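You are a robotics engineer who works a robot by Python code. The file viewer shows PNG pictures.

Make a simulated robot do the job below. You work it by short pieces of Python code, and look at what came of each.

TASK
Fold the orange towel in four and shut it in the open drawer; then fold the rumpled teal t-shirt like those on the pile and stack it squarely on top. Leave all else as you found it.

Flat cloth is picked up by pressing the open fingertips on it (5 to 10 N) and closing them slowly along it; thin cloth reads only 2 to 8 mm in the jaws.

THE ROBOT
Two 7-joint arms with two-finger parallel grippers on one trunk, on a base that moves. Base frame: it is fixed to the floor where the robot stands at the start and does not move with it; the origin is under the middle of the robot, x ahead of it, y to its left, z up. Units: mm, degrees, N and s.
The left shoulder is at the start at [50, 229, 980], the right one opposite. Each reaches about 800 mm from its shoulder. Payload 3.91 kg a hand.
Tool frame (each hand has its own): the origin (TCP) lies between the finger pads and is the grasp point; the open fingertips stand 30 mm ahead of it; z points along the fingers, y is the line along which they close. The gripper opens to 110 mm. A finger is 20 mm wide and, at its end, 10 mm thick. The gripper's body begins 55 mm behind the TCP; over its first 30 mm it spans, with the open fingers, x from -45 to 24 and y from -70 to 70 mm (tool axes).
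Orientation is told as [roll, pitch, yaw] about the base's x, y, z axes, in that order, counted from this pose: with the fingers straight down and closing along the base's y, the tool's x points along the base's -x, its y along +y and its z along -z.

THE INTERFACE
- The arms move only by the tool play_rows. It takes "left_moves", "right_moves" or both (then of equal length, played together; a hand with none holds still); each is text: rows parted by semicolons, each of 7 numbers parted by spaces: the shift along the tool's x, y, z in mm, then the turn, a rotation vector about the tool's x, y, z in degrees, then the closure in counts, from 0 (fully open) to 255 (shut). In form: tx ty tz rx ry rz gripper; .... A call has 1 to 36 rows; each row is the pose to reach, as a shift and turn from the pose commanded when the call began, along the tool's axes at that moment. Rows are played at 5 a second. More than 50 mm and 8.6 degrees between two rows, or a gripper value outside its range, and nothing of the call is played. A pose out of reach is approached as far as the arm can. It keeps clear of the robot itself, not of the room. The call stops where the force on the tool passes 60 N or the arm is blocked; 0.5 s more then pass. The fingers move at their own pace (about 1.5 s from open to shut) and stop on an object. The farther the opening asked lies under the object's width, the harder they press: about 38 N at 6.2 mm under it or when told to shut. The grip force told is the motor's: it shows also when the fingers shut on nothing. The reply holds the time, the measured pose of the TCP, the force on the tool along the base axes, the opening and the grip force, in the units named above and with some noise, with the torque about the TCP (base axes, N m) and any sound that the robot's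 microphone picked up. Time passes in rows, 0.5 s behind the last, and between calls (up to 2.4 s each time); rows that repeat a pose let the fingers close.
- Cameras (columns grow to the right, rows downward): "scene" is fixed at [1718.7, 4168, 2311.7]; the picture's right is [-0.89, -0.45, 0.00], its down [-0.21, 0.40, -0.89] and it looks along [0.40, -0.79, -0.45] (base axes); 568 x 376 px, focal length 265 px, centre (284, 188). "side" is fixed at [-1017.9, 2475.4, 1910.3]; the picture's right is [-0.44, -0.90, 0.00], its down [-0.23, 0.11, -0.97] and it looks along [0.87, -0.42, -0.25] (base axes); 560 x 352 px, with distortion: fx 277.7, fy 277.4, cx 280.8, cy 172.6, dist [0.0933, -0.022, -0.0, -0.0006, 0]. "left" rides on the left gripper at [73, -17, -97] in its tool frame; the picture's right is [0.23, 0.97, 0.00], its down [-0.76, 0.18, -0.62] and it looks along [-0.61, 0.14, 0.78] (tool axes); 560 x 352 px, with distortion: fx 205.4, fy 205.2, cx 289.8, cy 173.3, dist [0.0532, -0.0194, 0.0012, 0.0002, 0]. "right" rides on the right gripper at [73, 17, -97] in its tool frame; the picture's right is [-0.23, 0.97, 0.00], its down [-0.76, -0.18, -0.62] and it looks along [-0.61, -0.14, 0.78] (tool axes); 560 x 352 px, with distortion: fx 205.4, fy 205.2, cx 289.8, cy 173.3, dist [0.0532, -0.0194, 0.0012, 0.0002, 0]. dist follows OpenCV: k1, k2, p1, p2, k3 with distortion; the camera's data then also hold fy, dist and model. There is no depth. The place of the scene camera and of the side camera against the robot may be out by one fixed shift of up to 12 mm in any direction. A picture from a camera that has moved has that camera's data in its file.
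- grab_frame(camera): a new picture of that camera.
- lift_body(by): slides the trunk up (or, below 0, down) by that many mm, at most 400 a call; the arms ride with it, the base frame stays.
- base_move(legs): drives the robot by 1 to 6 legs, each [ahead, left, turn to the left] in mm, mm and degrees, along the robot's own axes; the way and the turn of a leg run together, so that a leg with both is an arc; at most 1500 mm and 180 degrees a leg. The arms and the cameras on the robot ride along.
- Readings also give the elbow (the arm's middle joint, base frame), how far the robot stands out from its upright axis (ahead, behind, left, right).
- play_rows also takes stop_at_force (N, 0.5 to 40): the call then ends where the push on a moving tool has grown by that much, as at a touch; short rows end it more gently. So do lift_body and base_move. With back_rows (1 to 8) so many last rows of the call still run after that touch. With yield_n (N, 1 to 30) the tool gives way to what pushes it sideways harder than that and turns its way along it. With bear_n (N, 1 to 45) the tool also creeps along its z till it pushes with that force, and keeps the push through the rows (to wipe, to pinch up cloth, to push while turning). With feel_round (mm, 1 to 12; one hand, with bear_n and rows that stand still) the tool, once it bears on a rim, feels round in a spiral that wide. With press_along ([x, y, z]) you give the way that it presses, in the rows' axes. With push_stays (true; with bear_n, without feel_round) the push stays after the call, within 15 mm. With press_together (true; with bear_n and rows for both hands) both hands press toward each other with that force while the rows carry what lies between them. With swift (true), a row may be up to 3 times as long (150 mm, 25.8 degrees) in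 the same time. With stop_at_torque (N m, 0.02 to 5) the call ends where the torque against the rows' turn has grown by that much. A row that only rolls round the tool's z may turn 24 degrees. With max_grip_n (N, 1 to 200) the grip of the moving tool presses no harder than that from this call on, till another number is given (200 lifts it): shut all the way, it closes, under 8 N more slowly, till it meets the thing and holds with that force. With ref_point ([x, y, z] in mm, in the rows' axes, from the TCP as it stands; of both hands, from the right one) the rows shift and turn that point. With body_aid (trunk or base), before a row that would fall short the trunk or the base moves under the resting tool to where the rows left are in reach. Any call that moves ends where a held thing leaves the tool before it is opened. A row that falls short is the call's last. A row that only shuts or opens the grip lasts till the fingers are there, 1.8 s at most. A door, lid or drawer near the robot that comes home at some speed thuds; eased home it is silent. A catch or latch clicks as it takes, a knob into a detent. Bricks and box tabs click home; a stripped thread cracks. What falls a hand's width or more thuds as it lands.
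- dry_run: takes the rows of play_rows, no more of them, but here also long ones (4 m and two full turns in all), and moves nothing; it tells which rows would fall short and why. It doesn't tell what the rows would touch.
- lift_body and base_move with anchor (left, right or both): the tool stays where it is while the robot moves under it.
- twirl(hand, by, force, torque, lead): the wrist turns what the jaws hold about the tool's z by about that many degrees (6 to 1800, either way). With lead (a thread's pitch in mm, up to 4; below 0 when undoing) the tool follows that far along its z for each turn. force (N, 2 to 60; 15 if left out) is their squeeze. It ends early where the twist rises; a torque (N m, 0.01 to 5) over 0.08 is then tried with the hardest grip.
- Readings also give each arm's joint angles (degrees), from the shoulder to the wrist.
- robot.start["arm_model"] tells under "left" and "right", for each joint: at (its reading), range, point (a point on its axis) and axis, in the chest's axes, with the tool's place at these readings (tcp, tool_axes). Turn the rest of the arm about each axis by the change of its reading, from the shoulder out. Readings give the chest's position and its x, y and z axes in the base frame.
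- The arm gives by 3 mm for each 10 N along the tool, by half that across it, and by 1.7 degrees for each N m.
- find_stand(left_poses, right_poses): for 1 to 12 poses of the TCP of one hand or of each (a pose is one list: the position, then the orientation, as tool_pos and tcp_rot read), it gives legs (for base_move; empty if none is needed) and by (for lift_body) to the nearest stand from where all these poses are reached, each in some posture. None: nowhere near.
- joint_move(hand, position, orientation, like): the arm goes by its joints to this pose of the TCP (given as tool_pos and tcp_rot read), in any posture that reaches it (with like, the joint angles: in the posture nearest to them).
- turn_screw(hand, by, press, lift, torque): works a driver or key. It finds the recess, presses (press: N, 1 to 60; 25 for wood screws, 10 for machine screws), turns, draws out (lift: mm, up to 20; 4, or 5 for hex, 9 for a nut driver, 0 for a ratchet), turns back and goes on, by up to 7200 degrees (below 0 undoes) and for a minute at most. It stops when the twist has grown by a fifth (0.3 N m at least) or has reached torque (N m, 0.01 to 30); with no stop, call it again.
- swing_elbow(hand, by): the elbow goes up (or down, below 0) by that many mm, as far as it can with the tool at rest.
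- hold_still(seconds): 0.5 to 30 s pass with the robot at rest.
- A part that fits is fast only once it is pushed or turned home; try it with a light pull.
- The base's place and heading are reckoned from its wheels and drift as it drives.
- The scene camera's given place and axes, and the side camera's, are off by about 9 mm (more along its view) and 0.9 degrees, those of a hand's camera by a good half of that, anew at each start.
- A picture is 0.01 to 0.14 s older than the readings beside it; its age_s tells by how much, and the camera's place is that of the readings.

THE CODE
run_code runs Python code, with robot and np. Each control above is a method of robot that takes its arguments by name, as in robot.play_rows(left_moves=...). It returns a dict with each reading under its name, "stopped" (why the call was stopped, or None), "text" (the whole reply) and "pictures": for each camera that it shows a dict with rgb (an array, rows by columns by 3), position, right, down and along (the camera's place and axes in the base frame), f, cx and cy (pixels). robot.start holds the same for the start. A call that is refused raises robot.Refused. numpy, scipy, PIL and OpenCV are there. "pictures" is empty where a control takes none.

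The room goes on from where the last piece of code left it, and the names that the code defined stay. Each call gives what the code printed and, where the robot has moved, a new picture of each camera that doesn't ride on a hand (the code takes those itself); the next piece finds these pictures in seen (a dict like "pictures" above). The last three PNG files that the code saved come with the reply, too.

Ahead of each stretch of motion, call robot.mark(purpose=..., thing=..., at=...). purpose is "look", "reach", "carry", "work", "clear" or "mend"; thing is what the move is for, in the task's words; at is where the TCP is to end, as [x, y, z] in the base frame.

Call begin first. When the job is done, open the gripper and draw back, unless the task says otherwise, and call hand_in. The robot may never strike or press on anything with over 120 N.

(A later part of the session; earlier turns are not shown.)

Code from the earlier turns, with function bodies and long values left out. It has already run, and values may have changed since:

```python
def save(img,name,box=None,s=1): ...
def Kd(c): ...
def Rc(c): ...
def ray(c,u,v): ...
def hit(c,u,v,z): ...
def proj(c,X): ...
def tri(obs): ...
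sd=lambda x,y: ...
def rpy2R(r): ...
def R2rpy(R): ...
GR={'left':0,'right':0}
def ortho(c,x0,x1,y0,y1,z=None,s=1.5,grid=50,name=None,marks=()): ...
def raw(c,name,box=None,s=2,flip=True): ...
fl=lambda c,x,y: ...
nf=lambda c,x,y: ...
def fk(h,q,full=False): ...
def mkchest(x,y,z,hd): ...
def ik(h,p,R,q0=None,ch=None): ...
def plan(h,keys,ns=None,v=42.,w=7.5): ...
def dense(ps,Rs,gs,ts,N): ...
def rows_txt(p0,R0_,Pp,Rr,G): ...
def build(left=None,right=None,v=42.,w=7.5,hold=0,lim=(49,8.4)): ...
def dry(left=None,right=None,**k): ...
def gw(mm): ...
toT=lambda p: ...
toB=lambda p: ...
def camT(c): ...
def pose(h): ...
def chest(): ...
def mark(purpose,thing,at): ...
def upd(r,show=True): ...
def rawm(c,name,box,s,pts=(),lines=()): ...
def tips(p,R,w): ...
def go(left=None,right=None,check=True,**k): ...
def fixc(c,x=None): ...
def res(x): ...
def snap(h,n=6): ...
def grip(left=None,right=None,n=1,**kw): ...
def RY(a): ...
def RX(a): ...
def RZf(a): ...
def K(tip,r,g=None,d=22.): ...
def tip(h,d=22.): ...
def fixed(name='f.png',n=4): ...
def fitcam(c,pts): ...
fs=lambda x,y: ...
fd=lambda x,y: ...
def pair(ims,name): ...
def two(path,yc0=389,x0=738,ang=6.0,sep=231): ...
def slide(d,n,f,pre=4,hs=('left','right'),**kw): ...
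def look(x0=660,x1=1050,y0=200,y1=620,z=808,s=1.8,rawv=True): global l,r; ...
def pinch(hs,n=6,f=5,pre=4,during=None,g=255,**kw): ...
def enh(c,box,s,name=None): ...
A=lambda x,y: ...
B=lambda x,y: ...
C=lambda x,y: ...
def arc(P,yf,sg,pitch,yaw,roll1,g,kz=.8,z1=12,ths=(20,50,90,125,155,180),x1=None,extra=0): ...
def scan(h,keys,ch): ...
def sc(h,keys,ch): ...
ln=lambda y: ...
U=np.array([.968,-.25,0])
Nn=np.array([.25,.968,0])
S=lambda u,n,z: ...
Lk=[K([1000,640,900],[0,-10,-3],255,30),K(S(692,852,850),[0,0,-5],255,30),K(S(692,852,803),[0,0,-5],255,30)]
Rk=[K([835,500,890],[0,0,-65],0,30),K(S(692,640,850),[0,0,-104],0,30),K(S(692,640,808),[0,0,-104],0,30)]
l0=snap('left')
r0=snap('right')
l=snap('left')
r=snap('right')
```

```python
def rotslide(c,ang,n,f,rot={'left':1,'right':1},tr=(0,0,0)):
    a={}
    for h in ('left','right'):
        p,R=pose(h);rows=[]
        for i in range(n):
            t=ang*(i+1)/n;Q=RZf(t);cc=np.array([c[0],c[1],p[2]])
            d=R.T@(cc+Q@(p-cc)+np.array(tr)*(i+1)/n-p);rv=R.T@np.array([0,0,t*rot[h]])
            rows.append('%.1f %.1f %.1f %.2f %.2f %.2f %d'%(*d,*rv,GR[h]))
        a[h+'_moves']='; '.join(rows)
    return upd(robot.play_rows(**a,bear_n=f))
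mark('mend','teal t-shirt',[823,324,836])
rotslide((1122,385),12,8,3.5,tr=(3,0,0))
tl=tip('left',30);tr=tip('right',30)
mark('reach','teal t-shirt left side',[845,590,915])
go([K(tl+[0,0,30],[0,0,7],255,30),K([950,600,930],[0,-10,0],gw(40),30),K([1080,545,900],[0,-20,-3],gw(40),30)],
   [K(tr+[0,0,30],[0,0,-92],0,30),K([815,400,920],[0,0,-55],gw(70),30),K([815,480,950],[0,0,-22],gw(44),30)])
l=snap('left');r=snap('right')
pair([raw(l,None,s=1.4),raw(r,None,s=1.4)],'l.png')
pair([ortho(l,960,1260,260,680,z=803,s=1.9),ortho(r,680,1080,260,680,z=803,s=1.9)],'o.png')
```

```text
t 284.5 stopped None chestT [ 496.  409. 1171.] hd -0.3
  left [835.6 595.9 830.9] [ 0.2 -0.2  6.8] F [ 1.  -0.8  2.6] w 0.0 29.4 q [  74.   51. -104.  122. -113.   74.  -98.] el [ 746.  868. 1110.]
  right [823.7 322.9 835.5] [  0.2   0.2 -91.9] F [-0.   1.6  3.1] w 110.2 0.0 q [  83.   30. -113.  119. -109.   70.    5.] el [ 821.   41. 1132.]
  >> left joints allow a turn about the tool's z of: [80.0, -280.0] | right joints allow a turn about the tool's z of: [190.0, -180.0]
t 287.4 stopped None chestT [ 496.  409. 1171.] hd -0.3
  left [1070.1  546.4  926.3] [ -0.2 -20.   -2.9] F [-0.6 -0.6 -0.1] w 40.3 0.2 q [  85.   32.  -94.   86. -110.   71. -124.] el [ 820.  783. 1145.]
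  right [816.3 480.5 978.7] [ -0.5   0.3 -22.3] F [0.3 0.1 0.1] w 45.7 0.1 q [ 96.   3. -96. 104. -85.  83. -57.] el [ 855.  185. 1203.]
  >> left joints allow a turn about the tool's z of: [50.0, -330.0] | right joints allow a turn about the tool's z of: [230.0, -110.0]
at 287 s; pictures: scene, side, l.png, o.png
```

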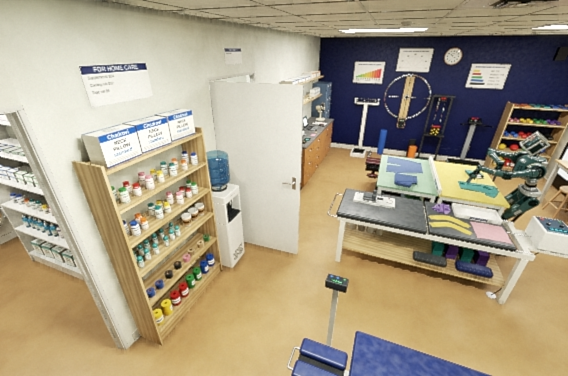

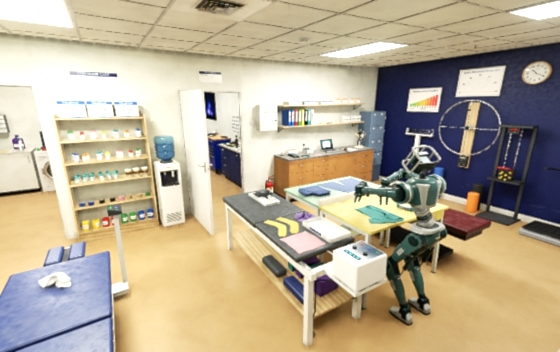

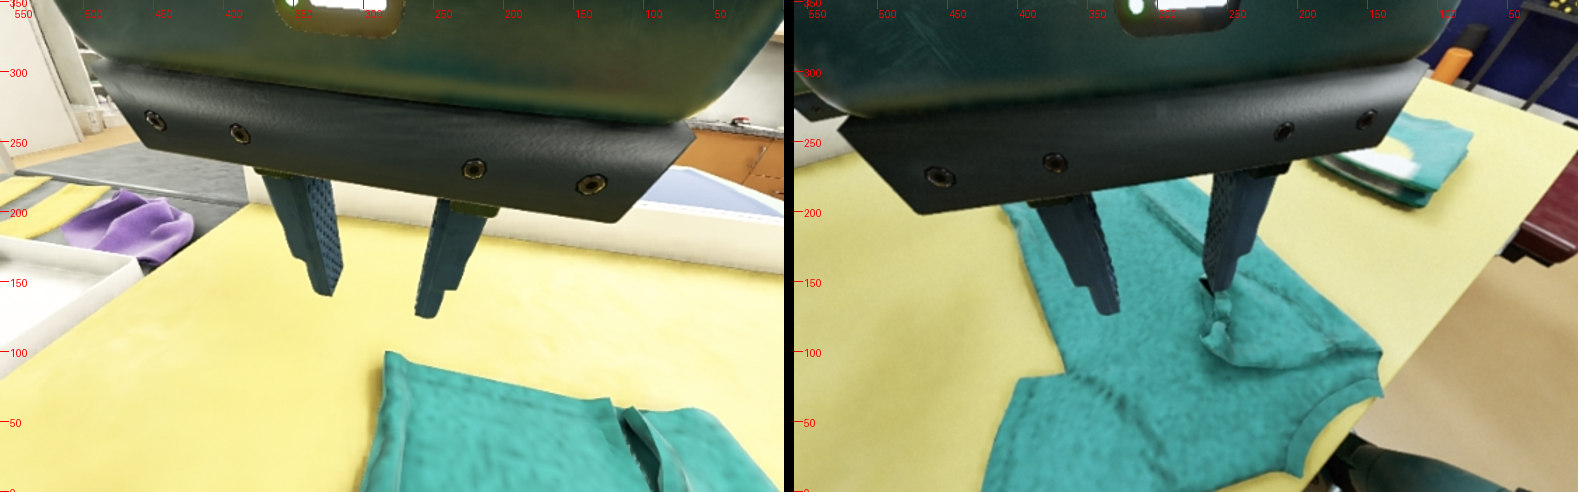

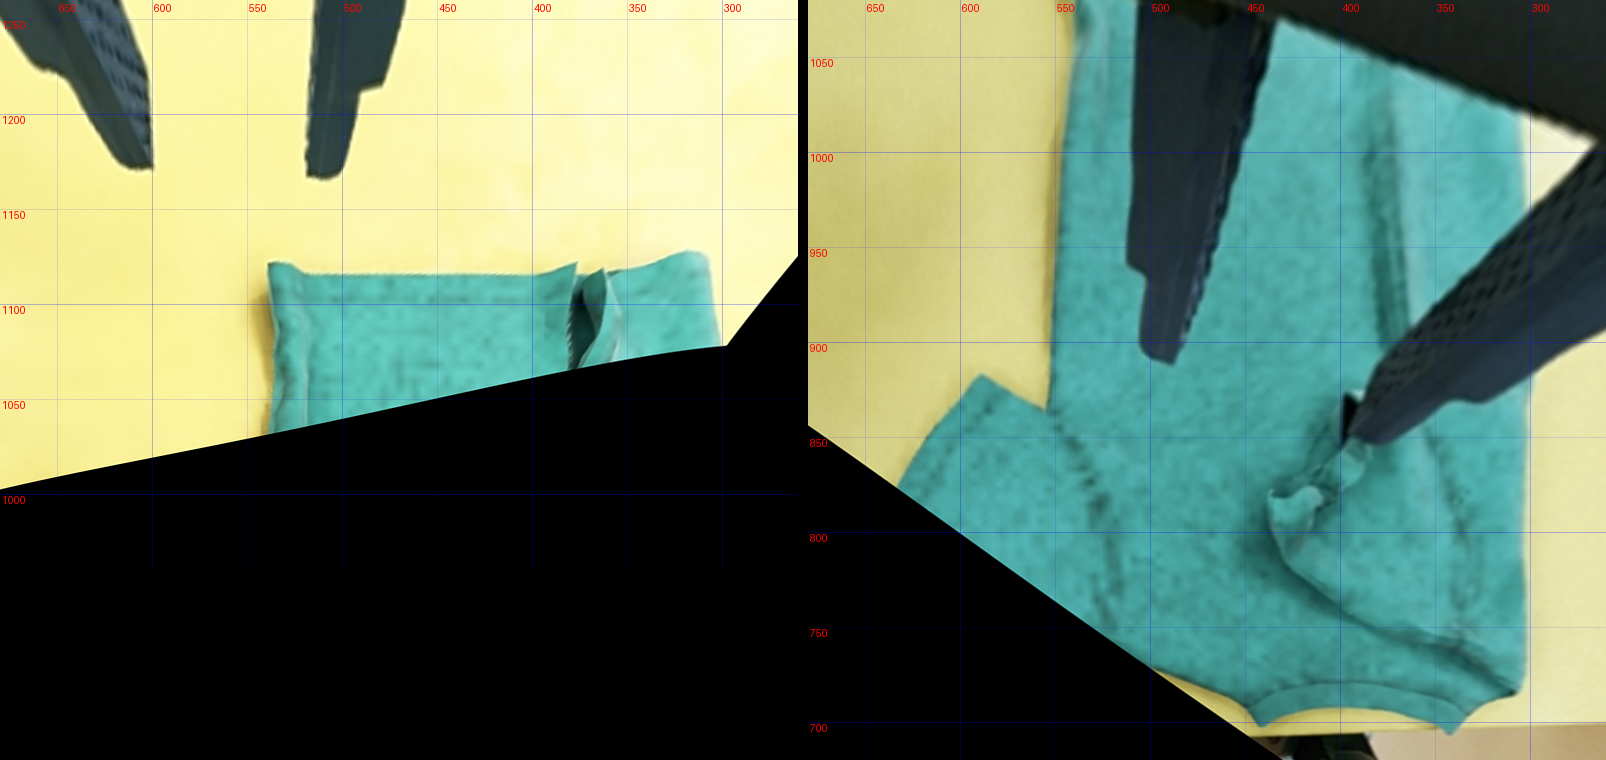

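```python
go([K([1092,538,845],[0,-20,-3],gw(36),30)],[K([830,570,900],[0,2,-25],gw(38),30),K([835,612,848],[0,4,-27],gw(36),30)])
l=snap('left');r=snap('right')
pair([raw(l,None,s=1.4),raw(r,None,s=1.4)],'l.png')
pair([ortho(l,1020,1180,440,620,z=803,s=4),ortho(r,760,920,520,700,z=803,s=4)],'o.png')
```

```text
t 289.0 stopped None chestT [ 496.  409. 1171.] hd -0.3
  left [1081.4  539.2  872.7] [  0.3 -19.9  -3. ] F [ 0.1 -0.1  0.3] w 37.1 0.0 q [  80.   28.  -96.   79. -114.   66. -124.] el [ 826.  764. 1119.]
  right [836.3 611.2 878.3] [  0.1   4.  -26.6] F [ 0.3 -0.1  0.3] w 35.6 0.0 q [  83.  -22. -103.   67.  -89.   76.  -65.] el [ 824.  312. 1130.]
  >> left joints allow a turn about the tool's z of: [50.0, -250.0] | right joints allow a turn about the tool's z of: [230.0, -100.0]
at 289 s; pictures: scene, side, l.png, o.png
```

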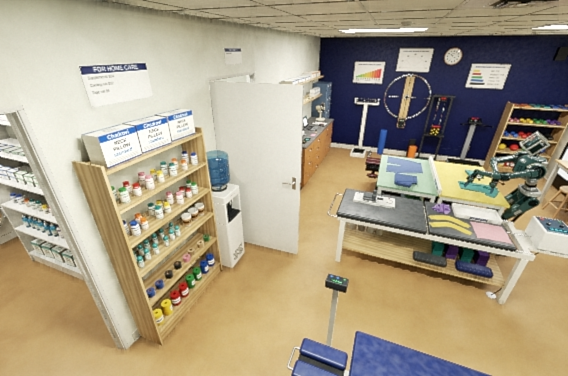

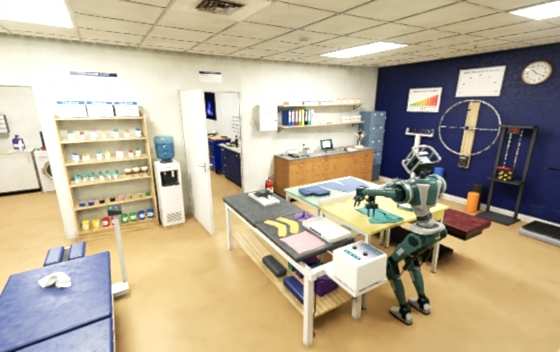

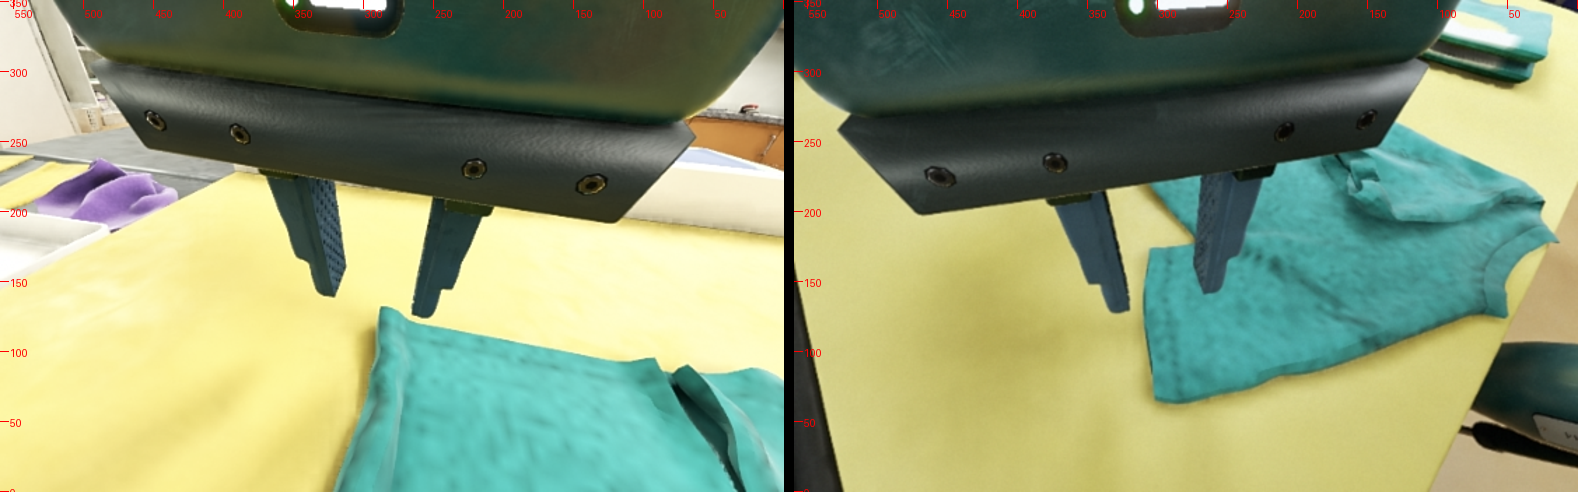

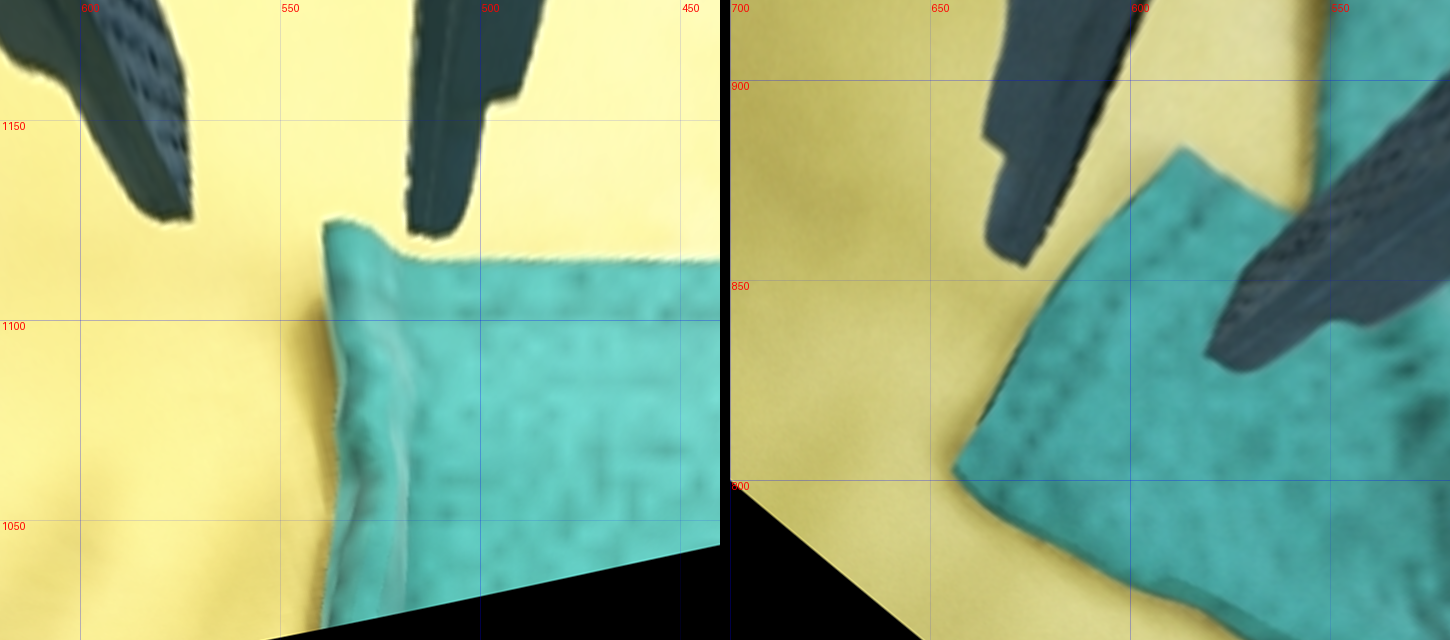

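```python
L=[K([1095,532,825],[0,-20,-3],gw(36),30),K([1096,532,805],[0,-20,-3],gw(36),30)]
Rr=[K([842,615,826],[0,6,-28],gw(34),30),K([843,615.5,804.5],[0,6,-28],gw(34),30)]
ths=(15,35,60,90,120,150,170,180)
AL=arc([1096,517,805],479,-1,-20,-3,25,255,ths=ths,kz=.95,z1=11,extra=4)
AR=arc([836,602,803],479,-1,6,-28,38,255,ths=ths,z1=17)
dry(L+AL,Rr+AR)
go(L,Rr,v=20)
pinch(('left','right'),n=6,f=6,pre=3,during={'left':[0,-15,0],'right':[-7,-13,0]})
print(tip('left',30),tip('right',30))
l=snap('left');r=snap('right')
pair([raw(l,None,s=1.4),raw(r,None,s=1.4)],'l.png')
```

```text
dry 11 every row is in reach
t 290.1 stopped None chestT [ 496.  409. 1171.] hd -0.3
  left [1085.9  531.6  834.1] [ -0.2 -20.2  -2.8] F [ 0.1 -0.   0.3] w 37.1 0.1 q [  76.   25.  -98.   74. -116.   61. -124.] el [ 827.  748. 1099.]
  right [845.7 613.6 834.8] [  0.2   6.1 -28.3] F [0.4 0.1 0.9] w 35.6 0.0 q [  77.  -23. -105.   60.  -90.   73.  -69.] el [ 817.  317. 1102.]
  >> left joints allow a turn about the tool's z of: [50.0, -160.0] | right joints allow a turn about the tool's z of: [240.0, -100.0]
t 292.3 stopped None chestT [ 495.  409. 1171.] hd -0.3
  left [1089.   518.   831.1] [ -0.2 -20.2  -2.9] F [-0.3  1.   7.2] w 2.5 38.1 q [  76.   22.  -98.   72. -116.   61. -124.] el [ 831.  735. 1096.]
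  right [838.9 601.6 834.3] [  0.3   5.9 -28.4] F [1.1 0.6 4.8] w 4.3 3.7 q [  78.  -20. -106.   65.  -90.   72.  -66.] el [ 823.  304. 1104.]
  >> left joints allow a turn about the tool's z of: [50.0, -190.0] | right joints allow a turn about the tool's z of: [240.0, -100.0]
[1099.3229362   517.38798713  802.94538085] [836.30267971 603.22359576 804.45932454]
at 292 s; pictures: scene, side, l.png
```

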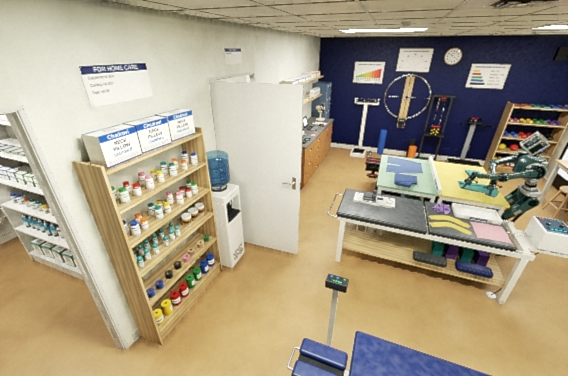

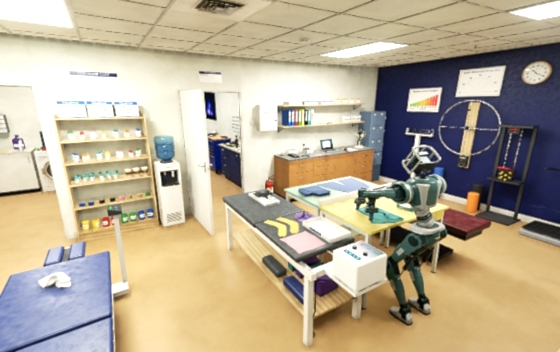

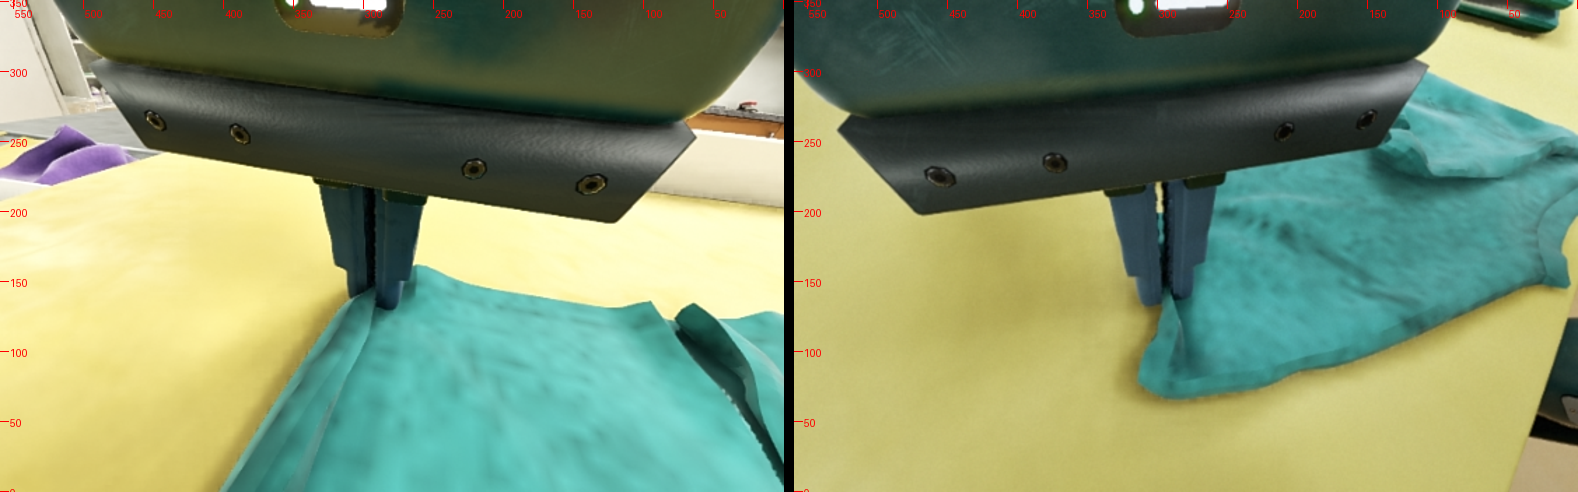

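```python
mark('work','teal t-shirt left side',[836,356,845])
AL=arc([1098,517,804],479,-1,-20,-3,25,255,ths=ths,kz=.95,z1=12,extra=4)
AR=arc([836,603,803],479,-1,6,-28,38,255,ths=ths,z1=17)
go(AL,AR,v=25)
l=snap('left');r=snap('right')
print(tip('left',30),tip('right',30))
pair([rawm(l,None,(0,0,560,352),1.4,lines=[ln(479)]),rawm(r,None,(0,0,560,352),1.4,lines=[ln(479)])],'l.png')
pair([ortho(l,900,1200,260,560,z=808,s=2.5),ortho(r,680,980,260,560,z=808,s=2.5)],'o.png');a,b=fixed()
```

```text
t 295.9 stopped None chestT [ 496.  409. 1171.] hd -0.3
  left [1086.9  424.3  838.4] [ 26.1 -16.7 -11.3] F [-0.1 -0.3  0.8] w 2.5 38.2 q [  77.   -9. -106.   44. -119.   80. -125.] el [ 840.  570. 1099.]
  right [839.7 334.7 840.2] [ 35.7  21.9 -18.8] F [0.  0.2 1.1] w 2.9 38.4 q [  66.   50.  -98.  114.  -85.   40. -104.] el [ 738.  -47. 1081.]
  >> left joints allow a turn about the tool's z of: [50.0, -310.0] | right joints allow a turn about the tool's z of: [330.0, -70.0]
[1097.03154088  435.72645131  812.59546961] [836.76058343 354.16117105 817.59558388]
at 296 s; pictures: scene, side, l.png, o.png, f.png
```

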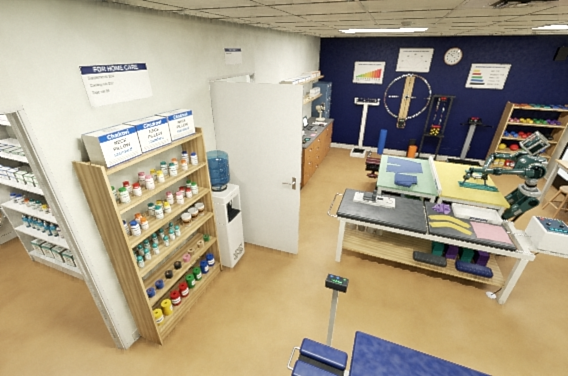

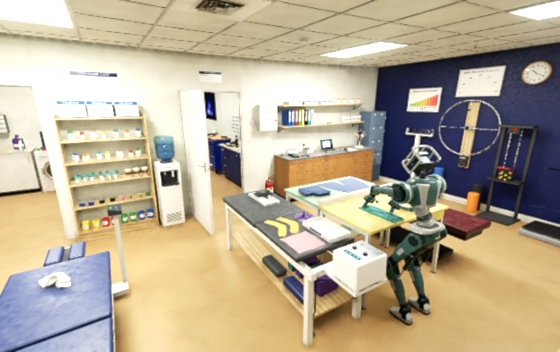

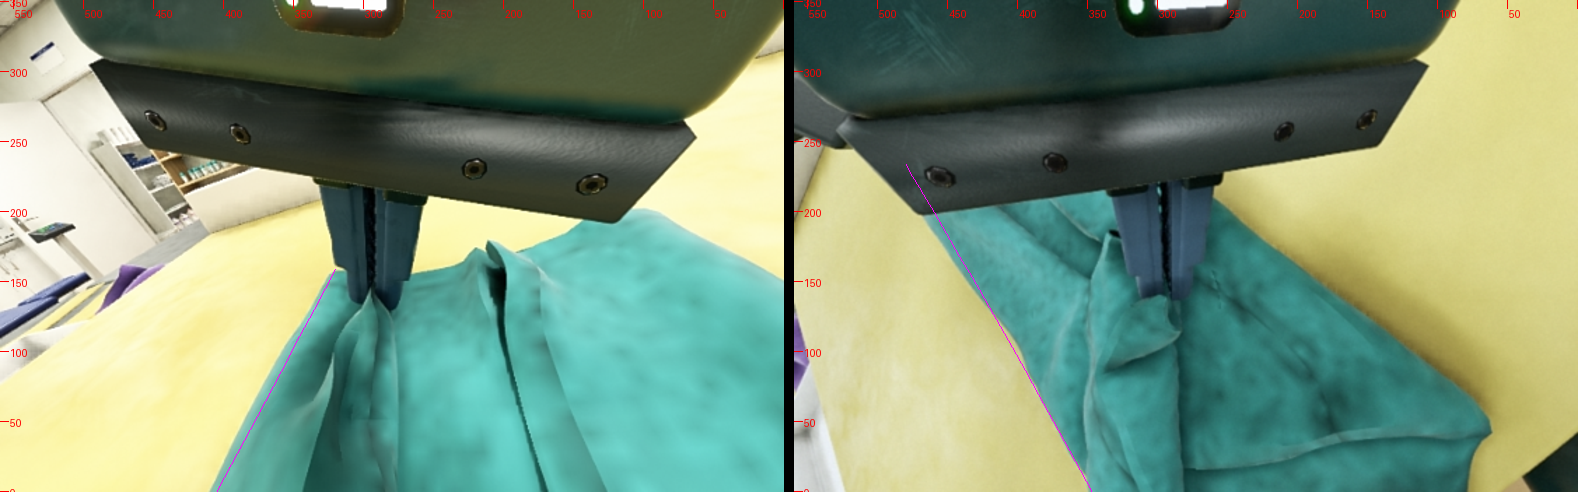

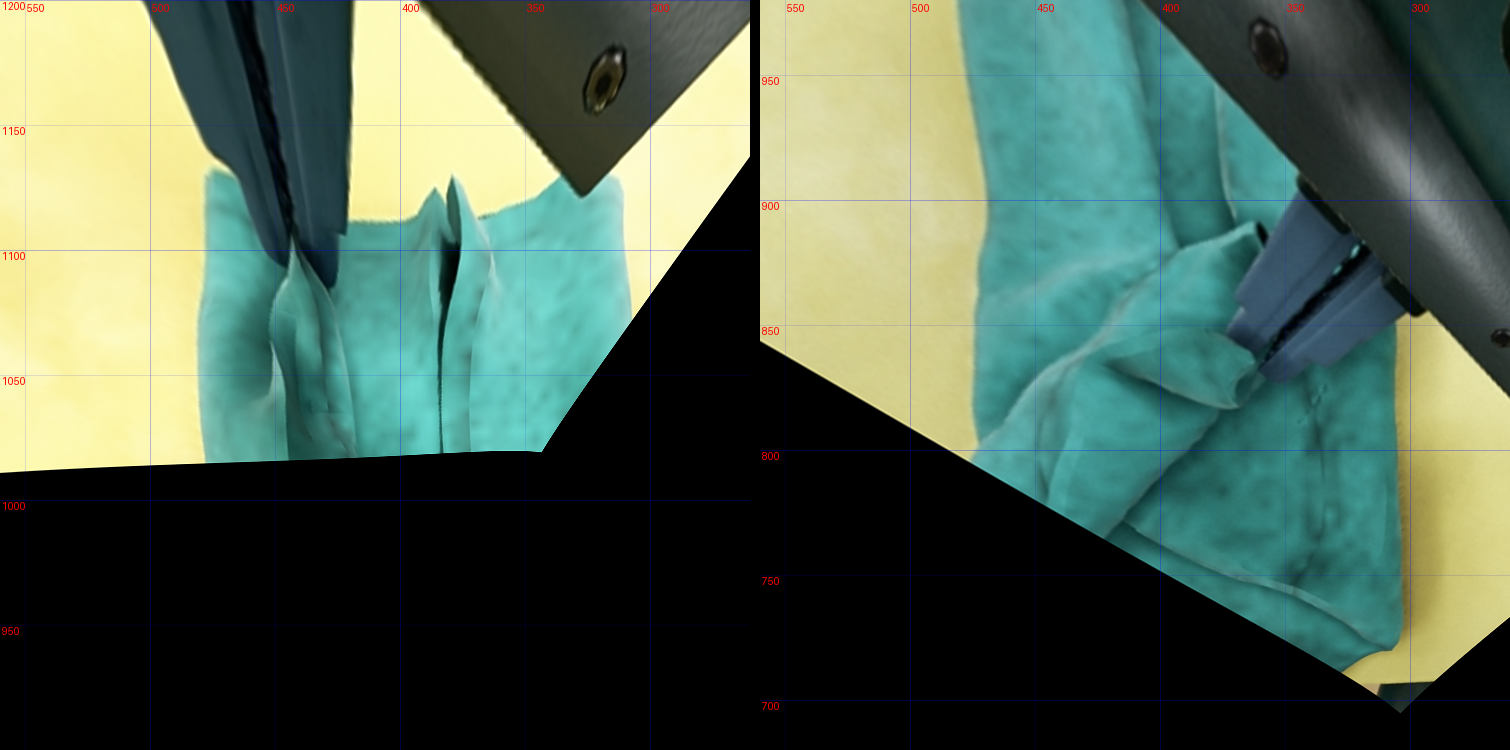

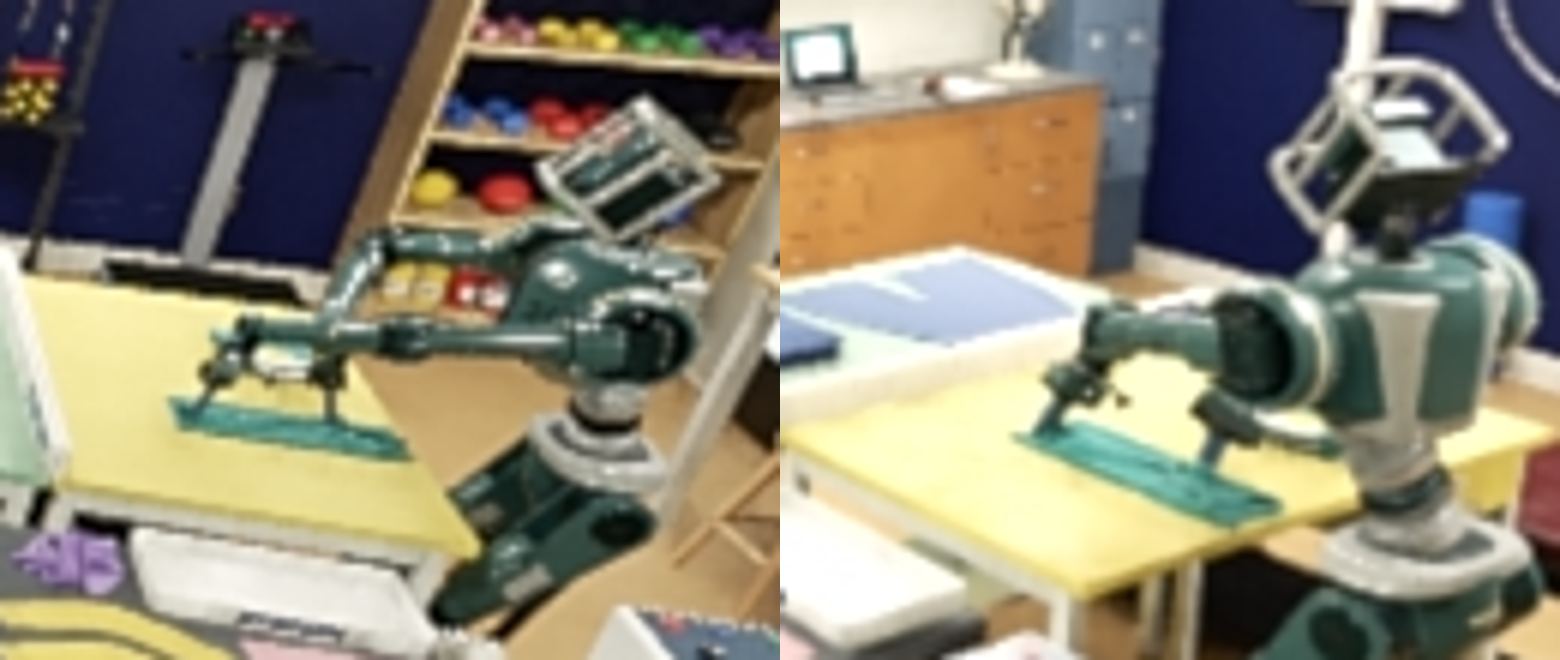

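```python
tl=tip('left',30);tr=tip('right',30);RL=pose('left')[1];RR=pose('right')[1]
print(tl,tr,GR)
mark('clear','teal t-shirt left side',[800,290,1010])
go([K(tl+[0,-1,6],RL,gw(16),30),K(tl+[0,-8,18],RL,gw(24),30),K(tl+[-15,-10,65],RX(12)@rpy2R([0,-18,-3]),gw(45),30),K([950,500,960],[0,-8,-10],gw(80),30),K([810,520,1010],[0,0,-20],gw(90),30)],
   [K(tr+[0,-2,6],RR,gw(18),30),K(tr+[0,-14,20],RR,gw(26),30),K(tr+[-5,-35,65],RX(25)@rpy2R([0,4,-20]),gw(45),30),K([820,285,960],[8,0,0],gw(80),30),K([810,270,1010],[0,0,20],gw(90),30)],v=32)
look(670,1170,250,550,z=808,s=2)
pair([raw(l,None,(150,0,400,230),3.2),raw(r,None,(170,0,420,230),3.2)],'a.png')
```

```text
[1097.03154088  435.72645131  812.59546961] [836.76058343 354.16117105 817.59558388] {'left': 255, 'right': 255}
t 299.4 stopped None chestT [ 496.  409. 1170.] hd -0.3
  left [ 809.9  520.8 1040.5] [  0.   -0.2 -20. ] F [-0.4 -0.2  0.1] w 88.9 0.1 q [  94.   39.  -80.  130.  -80.   97. -108.] el [ 798.  819. 1189.]
  right [ 809.8  270.3 1039.8] [-0.1 -0.3 20. ] F [ 0.2  0.1 -0.1] w 88.9 0.2 q [ 103.   46.  -90.  132.  -78.   91. -113.] el [ 771.  -28. 1221.]
  >> left joints allow a turn about the tool's z of: [60.0, -310.0] | right joints allow a turn about the tool's z of: [290.0, -60.0]
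at 299 s; pictures: scene, side, l.png, o.png, a.png
```

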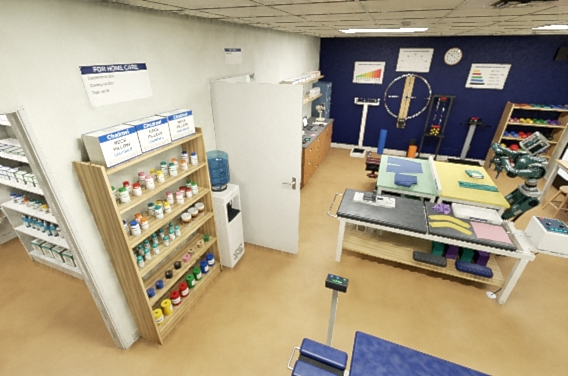

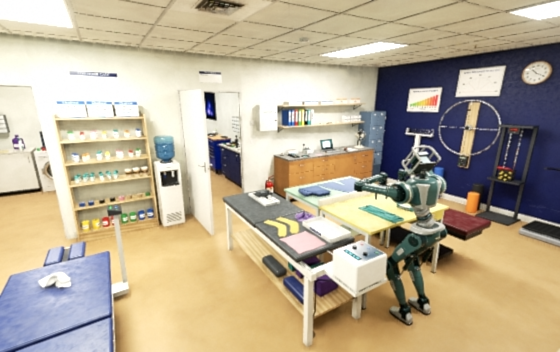

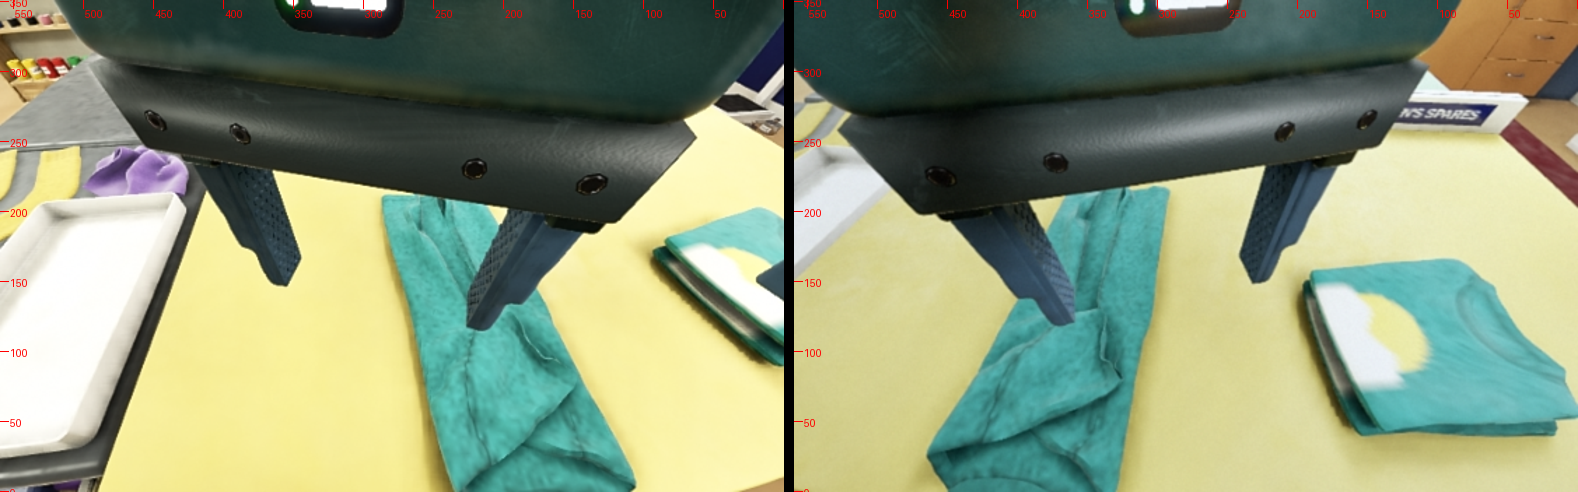

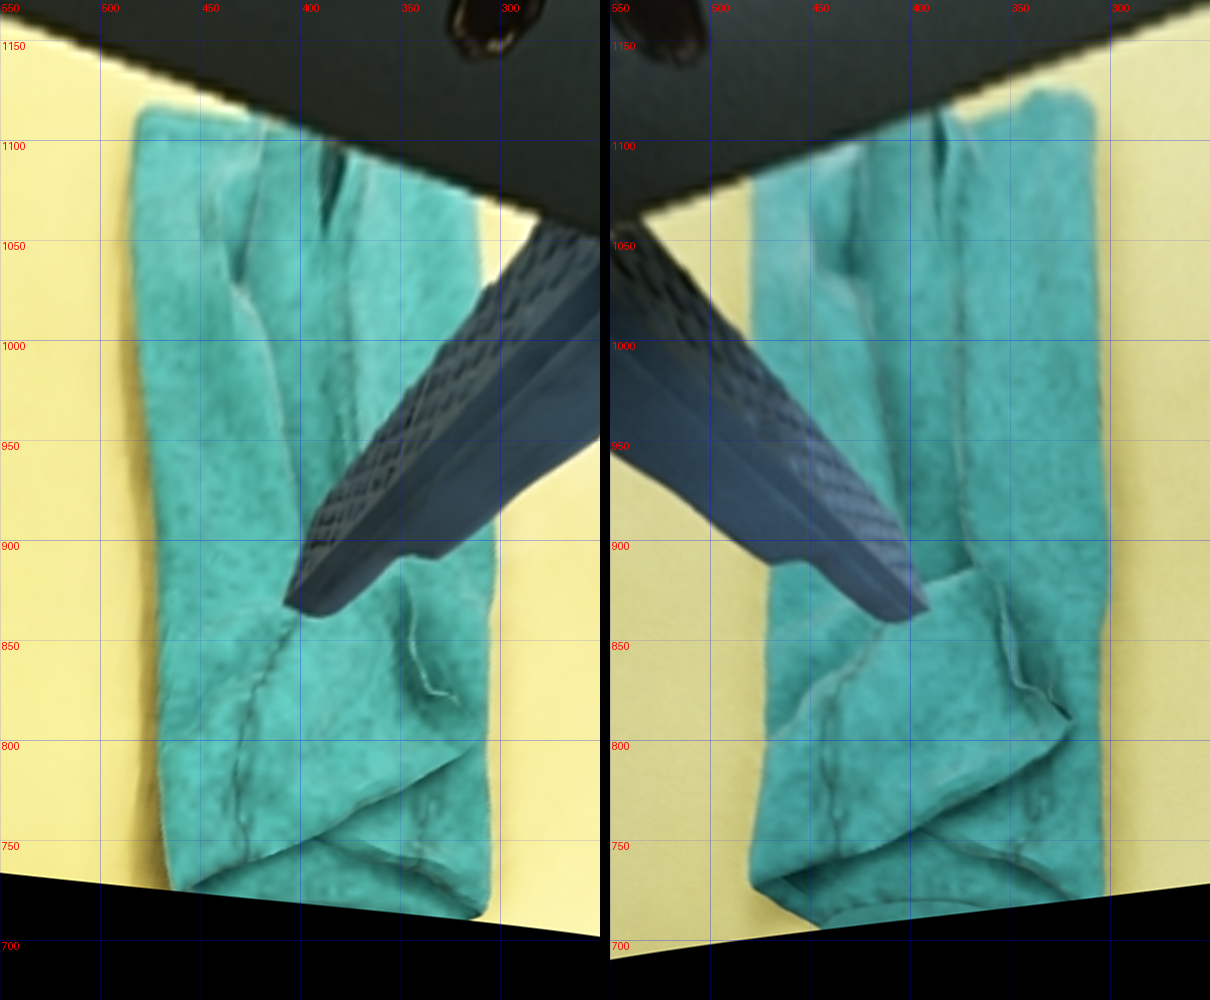

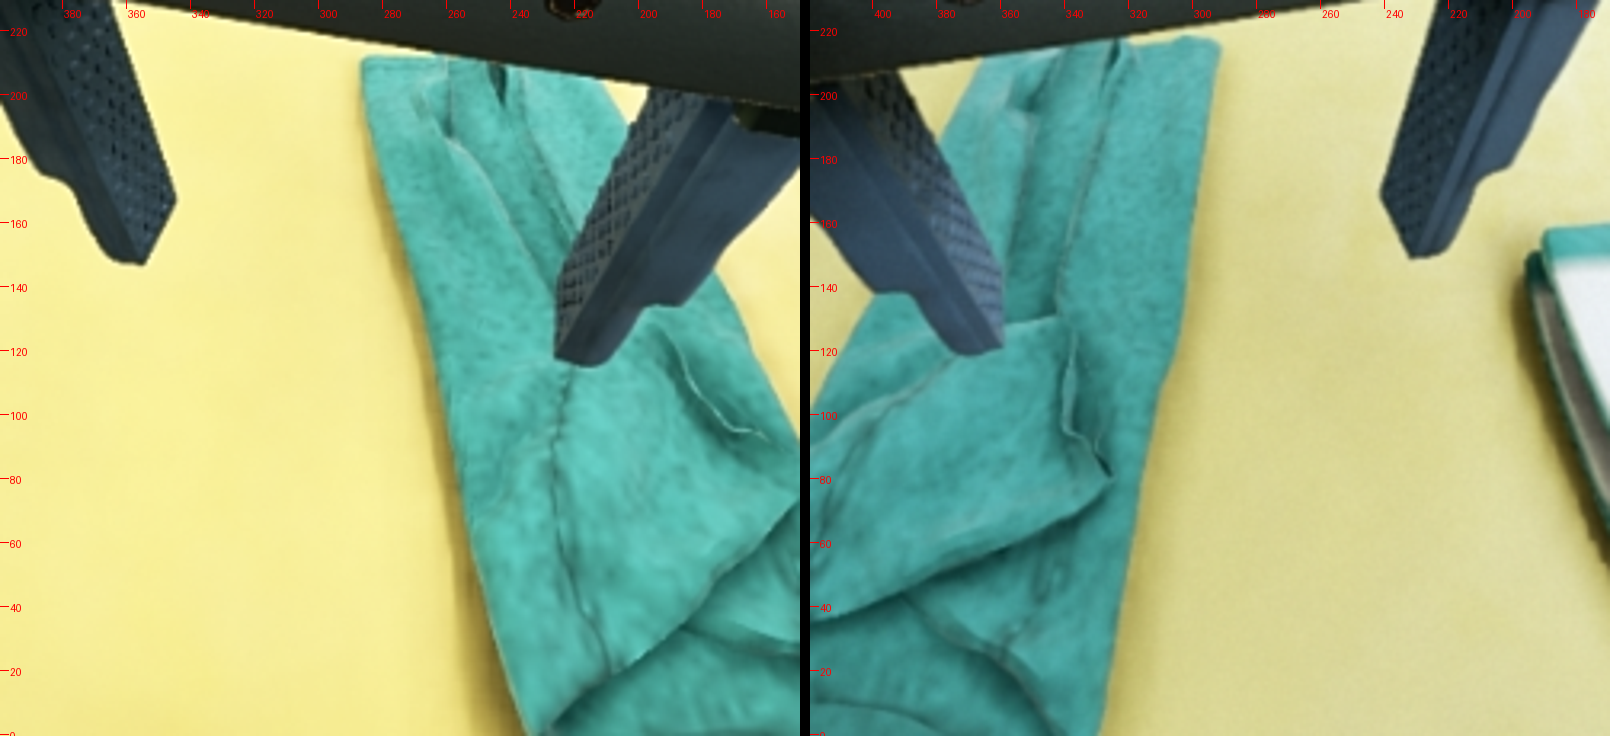

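```python
RH=lambda sg,lean,tilt=22,yaw=90:RY(lean)@RX(-sg*tilt)@rpy2R([0,0,sg*yaw])
print(RH(1,30)[:,2],RH(-1,30)[:,2])
def halfkeys(sg,y):
    g=gw(38)
    return [K([750,y+sg*25,900],RH(sg,0,15,50),g,30),K([724,y+sg*4,835],RH(sg,0),g,30),K([724,y,806],RH(sg,0),g,30),K([741,y,806],RH(sg,0),255,30),
            K([750,y,880],RH(sg,0),255,30),K([765,y,985],RH(sg,5),255,30),K([860,y,950],RH(sg,20),255,30),K([950,y,880],RH(sg,30),255,30),K([975,y,822],RH(sg,35),255,30)]
dry(halfkeys(1,453),halfkeys(-1,324));
print(sc('left',halfkeys(1,453),chest()));print(sc('right',halfkeys(-1,324),chest()))
```

```text
[-0.46359193 -0.37460659 -0.80296477] [-0.46359193  0.37460659 -0.80296477]
dry 31 right hand would fall short: row 11, 12, 13, 14, 15, 16 (row 11: joint 4 at its end (1 is at the shoulder); short by 12.0 mm and 7.0 degrees; another posture of the arm reaches the last pose; with body_aid the robot looks for a place from which the rows are in reach)
[(4.4, 42, 141, 85, -34), (0.0, 44, 141, 77, 1), (0.0, 43, 137, 74, 0), (0.0, 43, 135, 73, -3), (0.0, 42, 141, 81, 2), (0.0, 38, 137, 90, 6), (0.0, 32, 106, 94, -16), (0.0, 19, 68, 98, -38), (0.0, 9, 42, 100, -53)]
[(15.2, 52, 141, 70, -40), (10.5, 53, 141, 61, 1), (0.0, 52, 140, 60, 3), (0.0, 52, 137, 59, 0), (8.9, 53, 141, 64, -1), (0.0, 53, 140, 73, -2), (0.0, 44, 108, 80, -24), (0.0, 28, 70, 90, -44), (0.0, 16, 45, 94, -56)]
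at 299 s; pictures: scene, side
```

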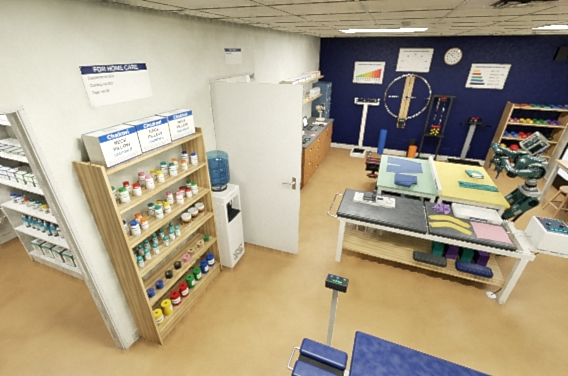

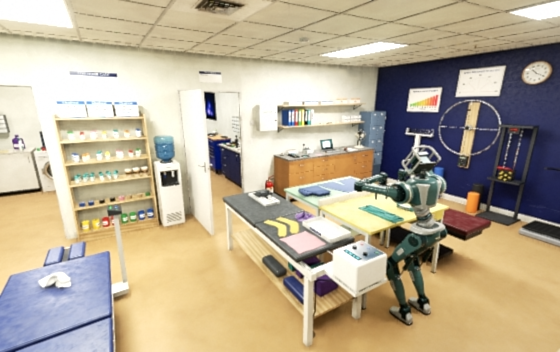

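```python
def halfkeys(sg,y):
    g=gw(38)
    return [K([765,y+sg*25,900],RH(sg,0,12,55),g,30),K([728,y+sg*4,835],RH(sg,0),g,30),K([724,y,806],RH(sg,0),g,30),K([741,y,806],RH(sg,0),255,30),
            K([750,y,880],RH(sg,3),255,30),K([765,y,985],RH(sg,8),255,30),K([860,y,950],RH(sg,20),255,30),K([950,y,880],RH(sg,30),255,30),K([975,y,822],RH(sg,35),255,30)]
for x,z in ((478,1170),(470,1170),(470,1120)):
    ch=mkchest(x,389,z,0)
    print(x,z,[(a[0],a[2]) for a in sc('left',halfkeys(1,453),ch)],[(a[0],a[2]) for a in sc('right',halfkeys(-1,324),ch)])
```

```text
478 1170 [(0.0, 137), (0.0, 139), (0.0, 136), (0.0, 133), (0.0, 137), (0.0, 133), (0.0, 103), (0.0, 62), (0.0, 32)] [(0.0, 137), (0.0, 139), (0.0, 136), (0.0, 133), (0.0, 137), (0.0, 133), (0.0, 103), (0.0, 62), (0.0, 32)]
470 1170 [(0.0, 135), (0.0, 138), (0.0, 135), (0.0, 132), (0.0, 135), (0.0, 132), (0.0, 101), (0.0, 59), (0.0, 23)] [(0.0, 136), (0.0, 138), (0.0, 135), (0.0, 132), (0.0, 135), (0.0, 132), (0.0, 101), (0.0, 59), (0.0, 23)]
470 1120 [(0.0, 137), (3.6, 141), (0.0, 140), (0.0, 137), (0.0, 138), (0.0, 130), (0.0, 101), (0.0, 63), (0.0, 36)] [(0.0, 137), (3.9, 141), (0.0, 140), (0.0, 137), (0.0, 138), (0.0, 130), (0.0, 101), (0.0, 63), (0.0, 36)]
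at 299 s; pictures: none, as the robot has not moved
```

```python
mark('reach','teal t-shirt shoulders',[728,457,865])
upd(robot.base_move(legs=[[-18,-20,0]]))
HL=halfkeys(1,453);HR=halfkeys(-1,324)
dry(HL,HR)
go(HL[:2],HR[:2])
l=snap('left');r=snap('right')
pair([raw(l,None,s=1.4),raw(r,None,s=1.4)],'l.png')
pair([ortho(l,670,830,380,540,z=806,s=4),ortho(r,670,830,240,400,z=806,s=4)],'o.png')
```

```text
t 300.5 stopped None chestT [ 479.  389. 1170.] hd 0.0
  left [ 792.7  501.1 1040.5] [  0.   -0.2 -20. ] F [-0.4 -0.7  0.2] w 88.9 0.0 q [  94.   39.  -80.  130.  -80.   97. -108.] el [ 781.  799. 1189.]
  right [ 792.2  250.7 1039.7] [-0.1 -0.2 19.9] F [0.2 0.3 0.4] w 88.9 0.1 q [ 103.   46.  -90.  132.  -78.   91. -113.] el [ 754.  -47. 1221.]
dry 31 every row is in reach
t 304.1 stopped None chestT [ 479.  389. 1170.] hd 0.0
  left [727.9 467.9 862.5] [ 0.2 21.9 90.2] F [-0.2 -0.1  0.3] w 38.5 0.1 q [  59.   49.  -92.  139. -123.   67.    1.] el [ 716.  838. 1057.]
  right [728.  308.9 862.7] [  0.1  22.1 -90. ] F [0.1 0.1 0.6] w 38.2 0.1 q [  70.   48. -104.  139. -123.   60.    5.] el [ 734.  -58. 1090.]
  >> left joints allow a turn about the tool's z of: [210.0, -210.0] | right joints allow a turn about the tool's z of: [210.0, -210.0]
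at 304 s; pictures: scene, side, l.png, o.png
```

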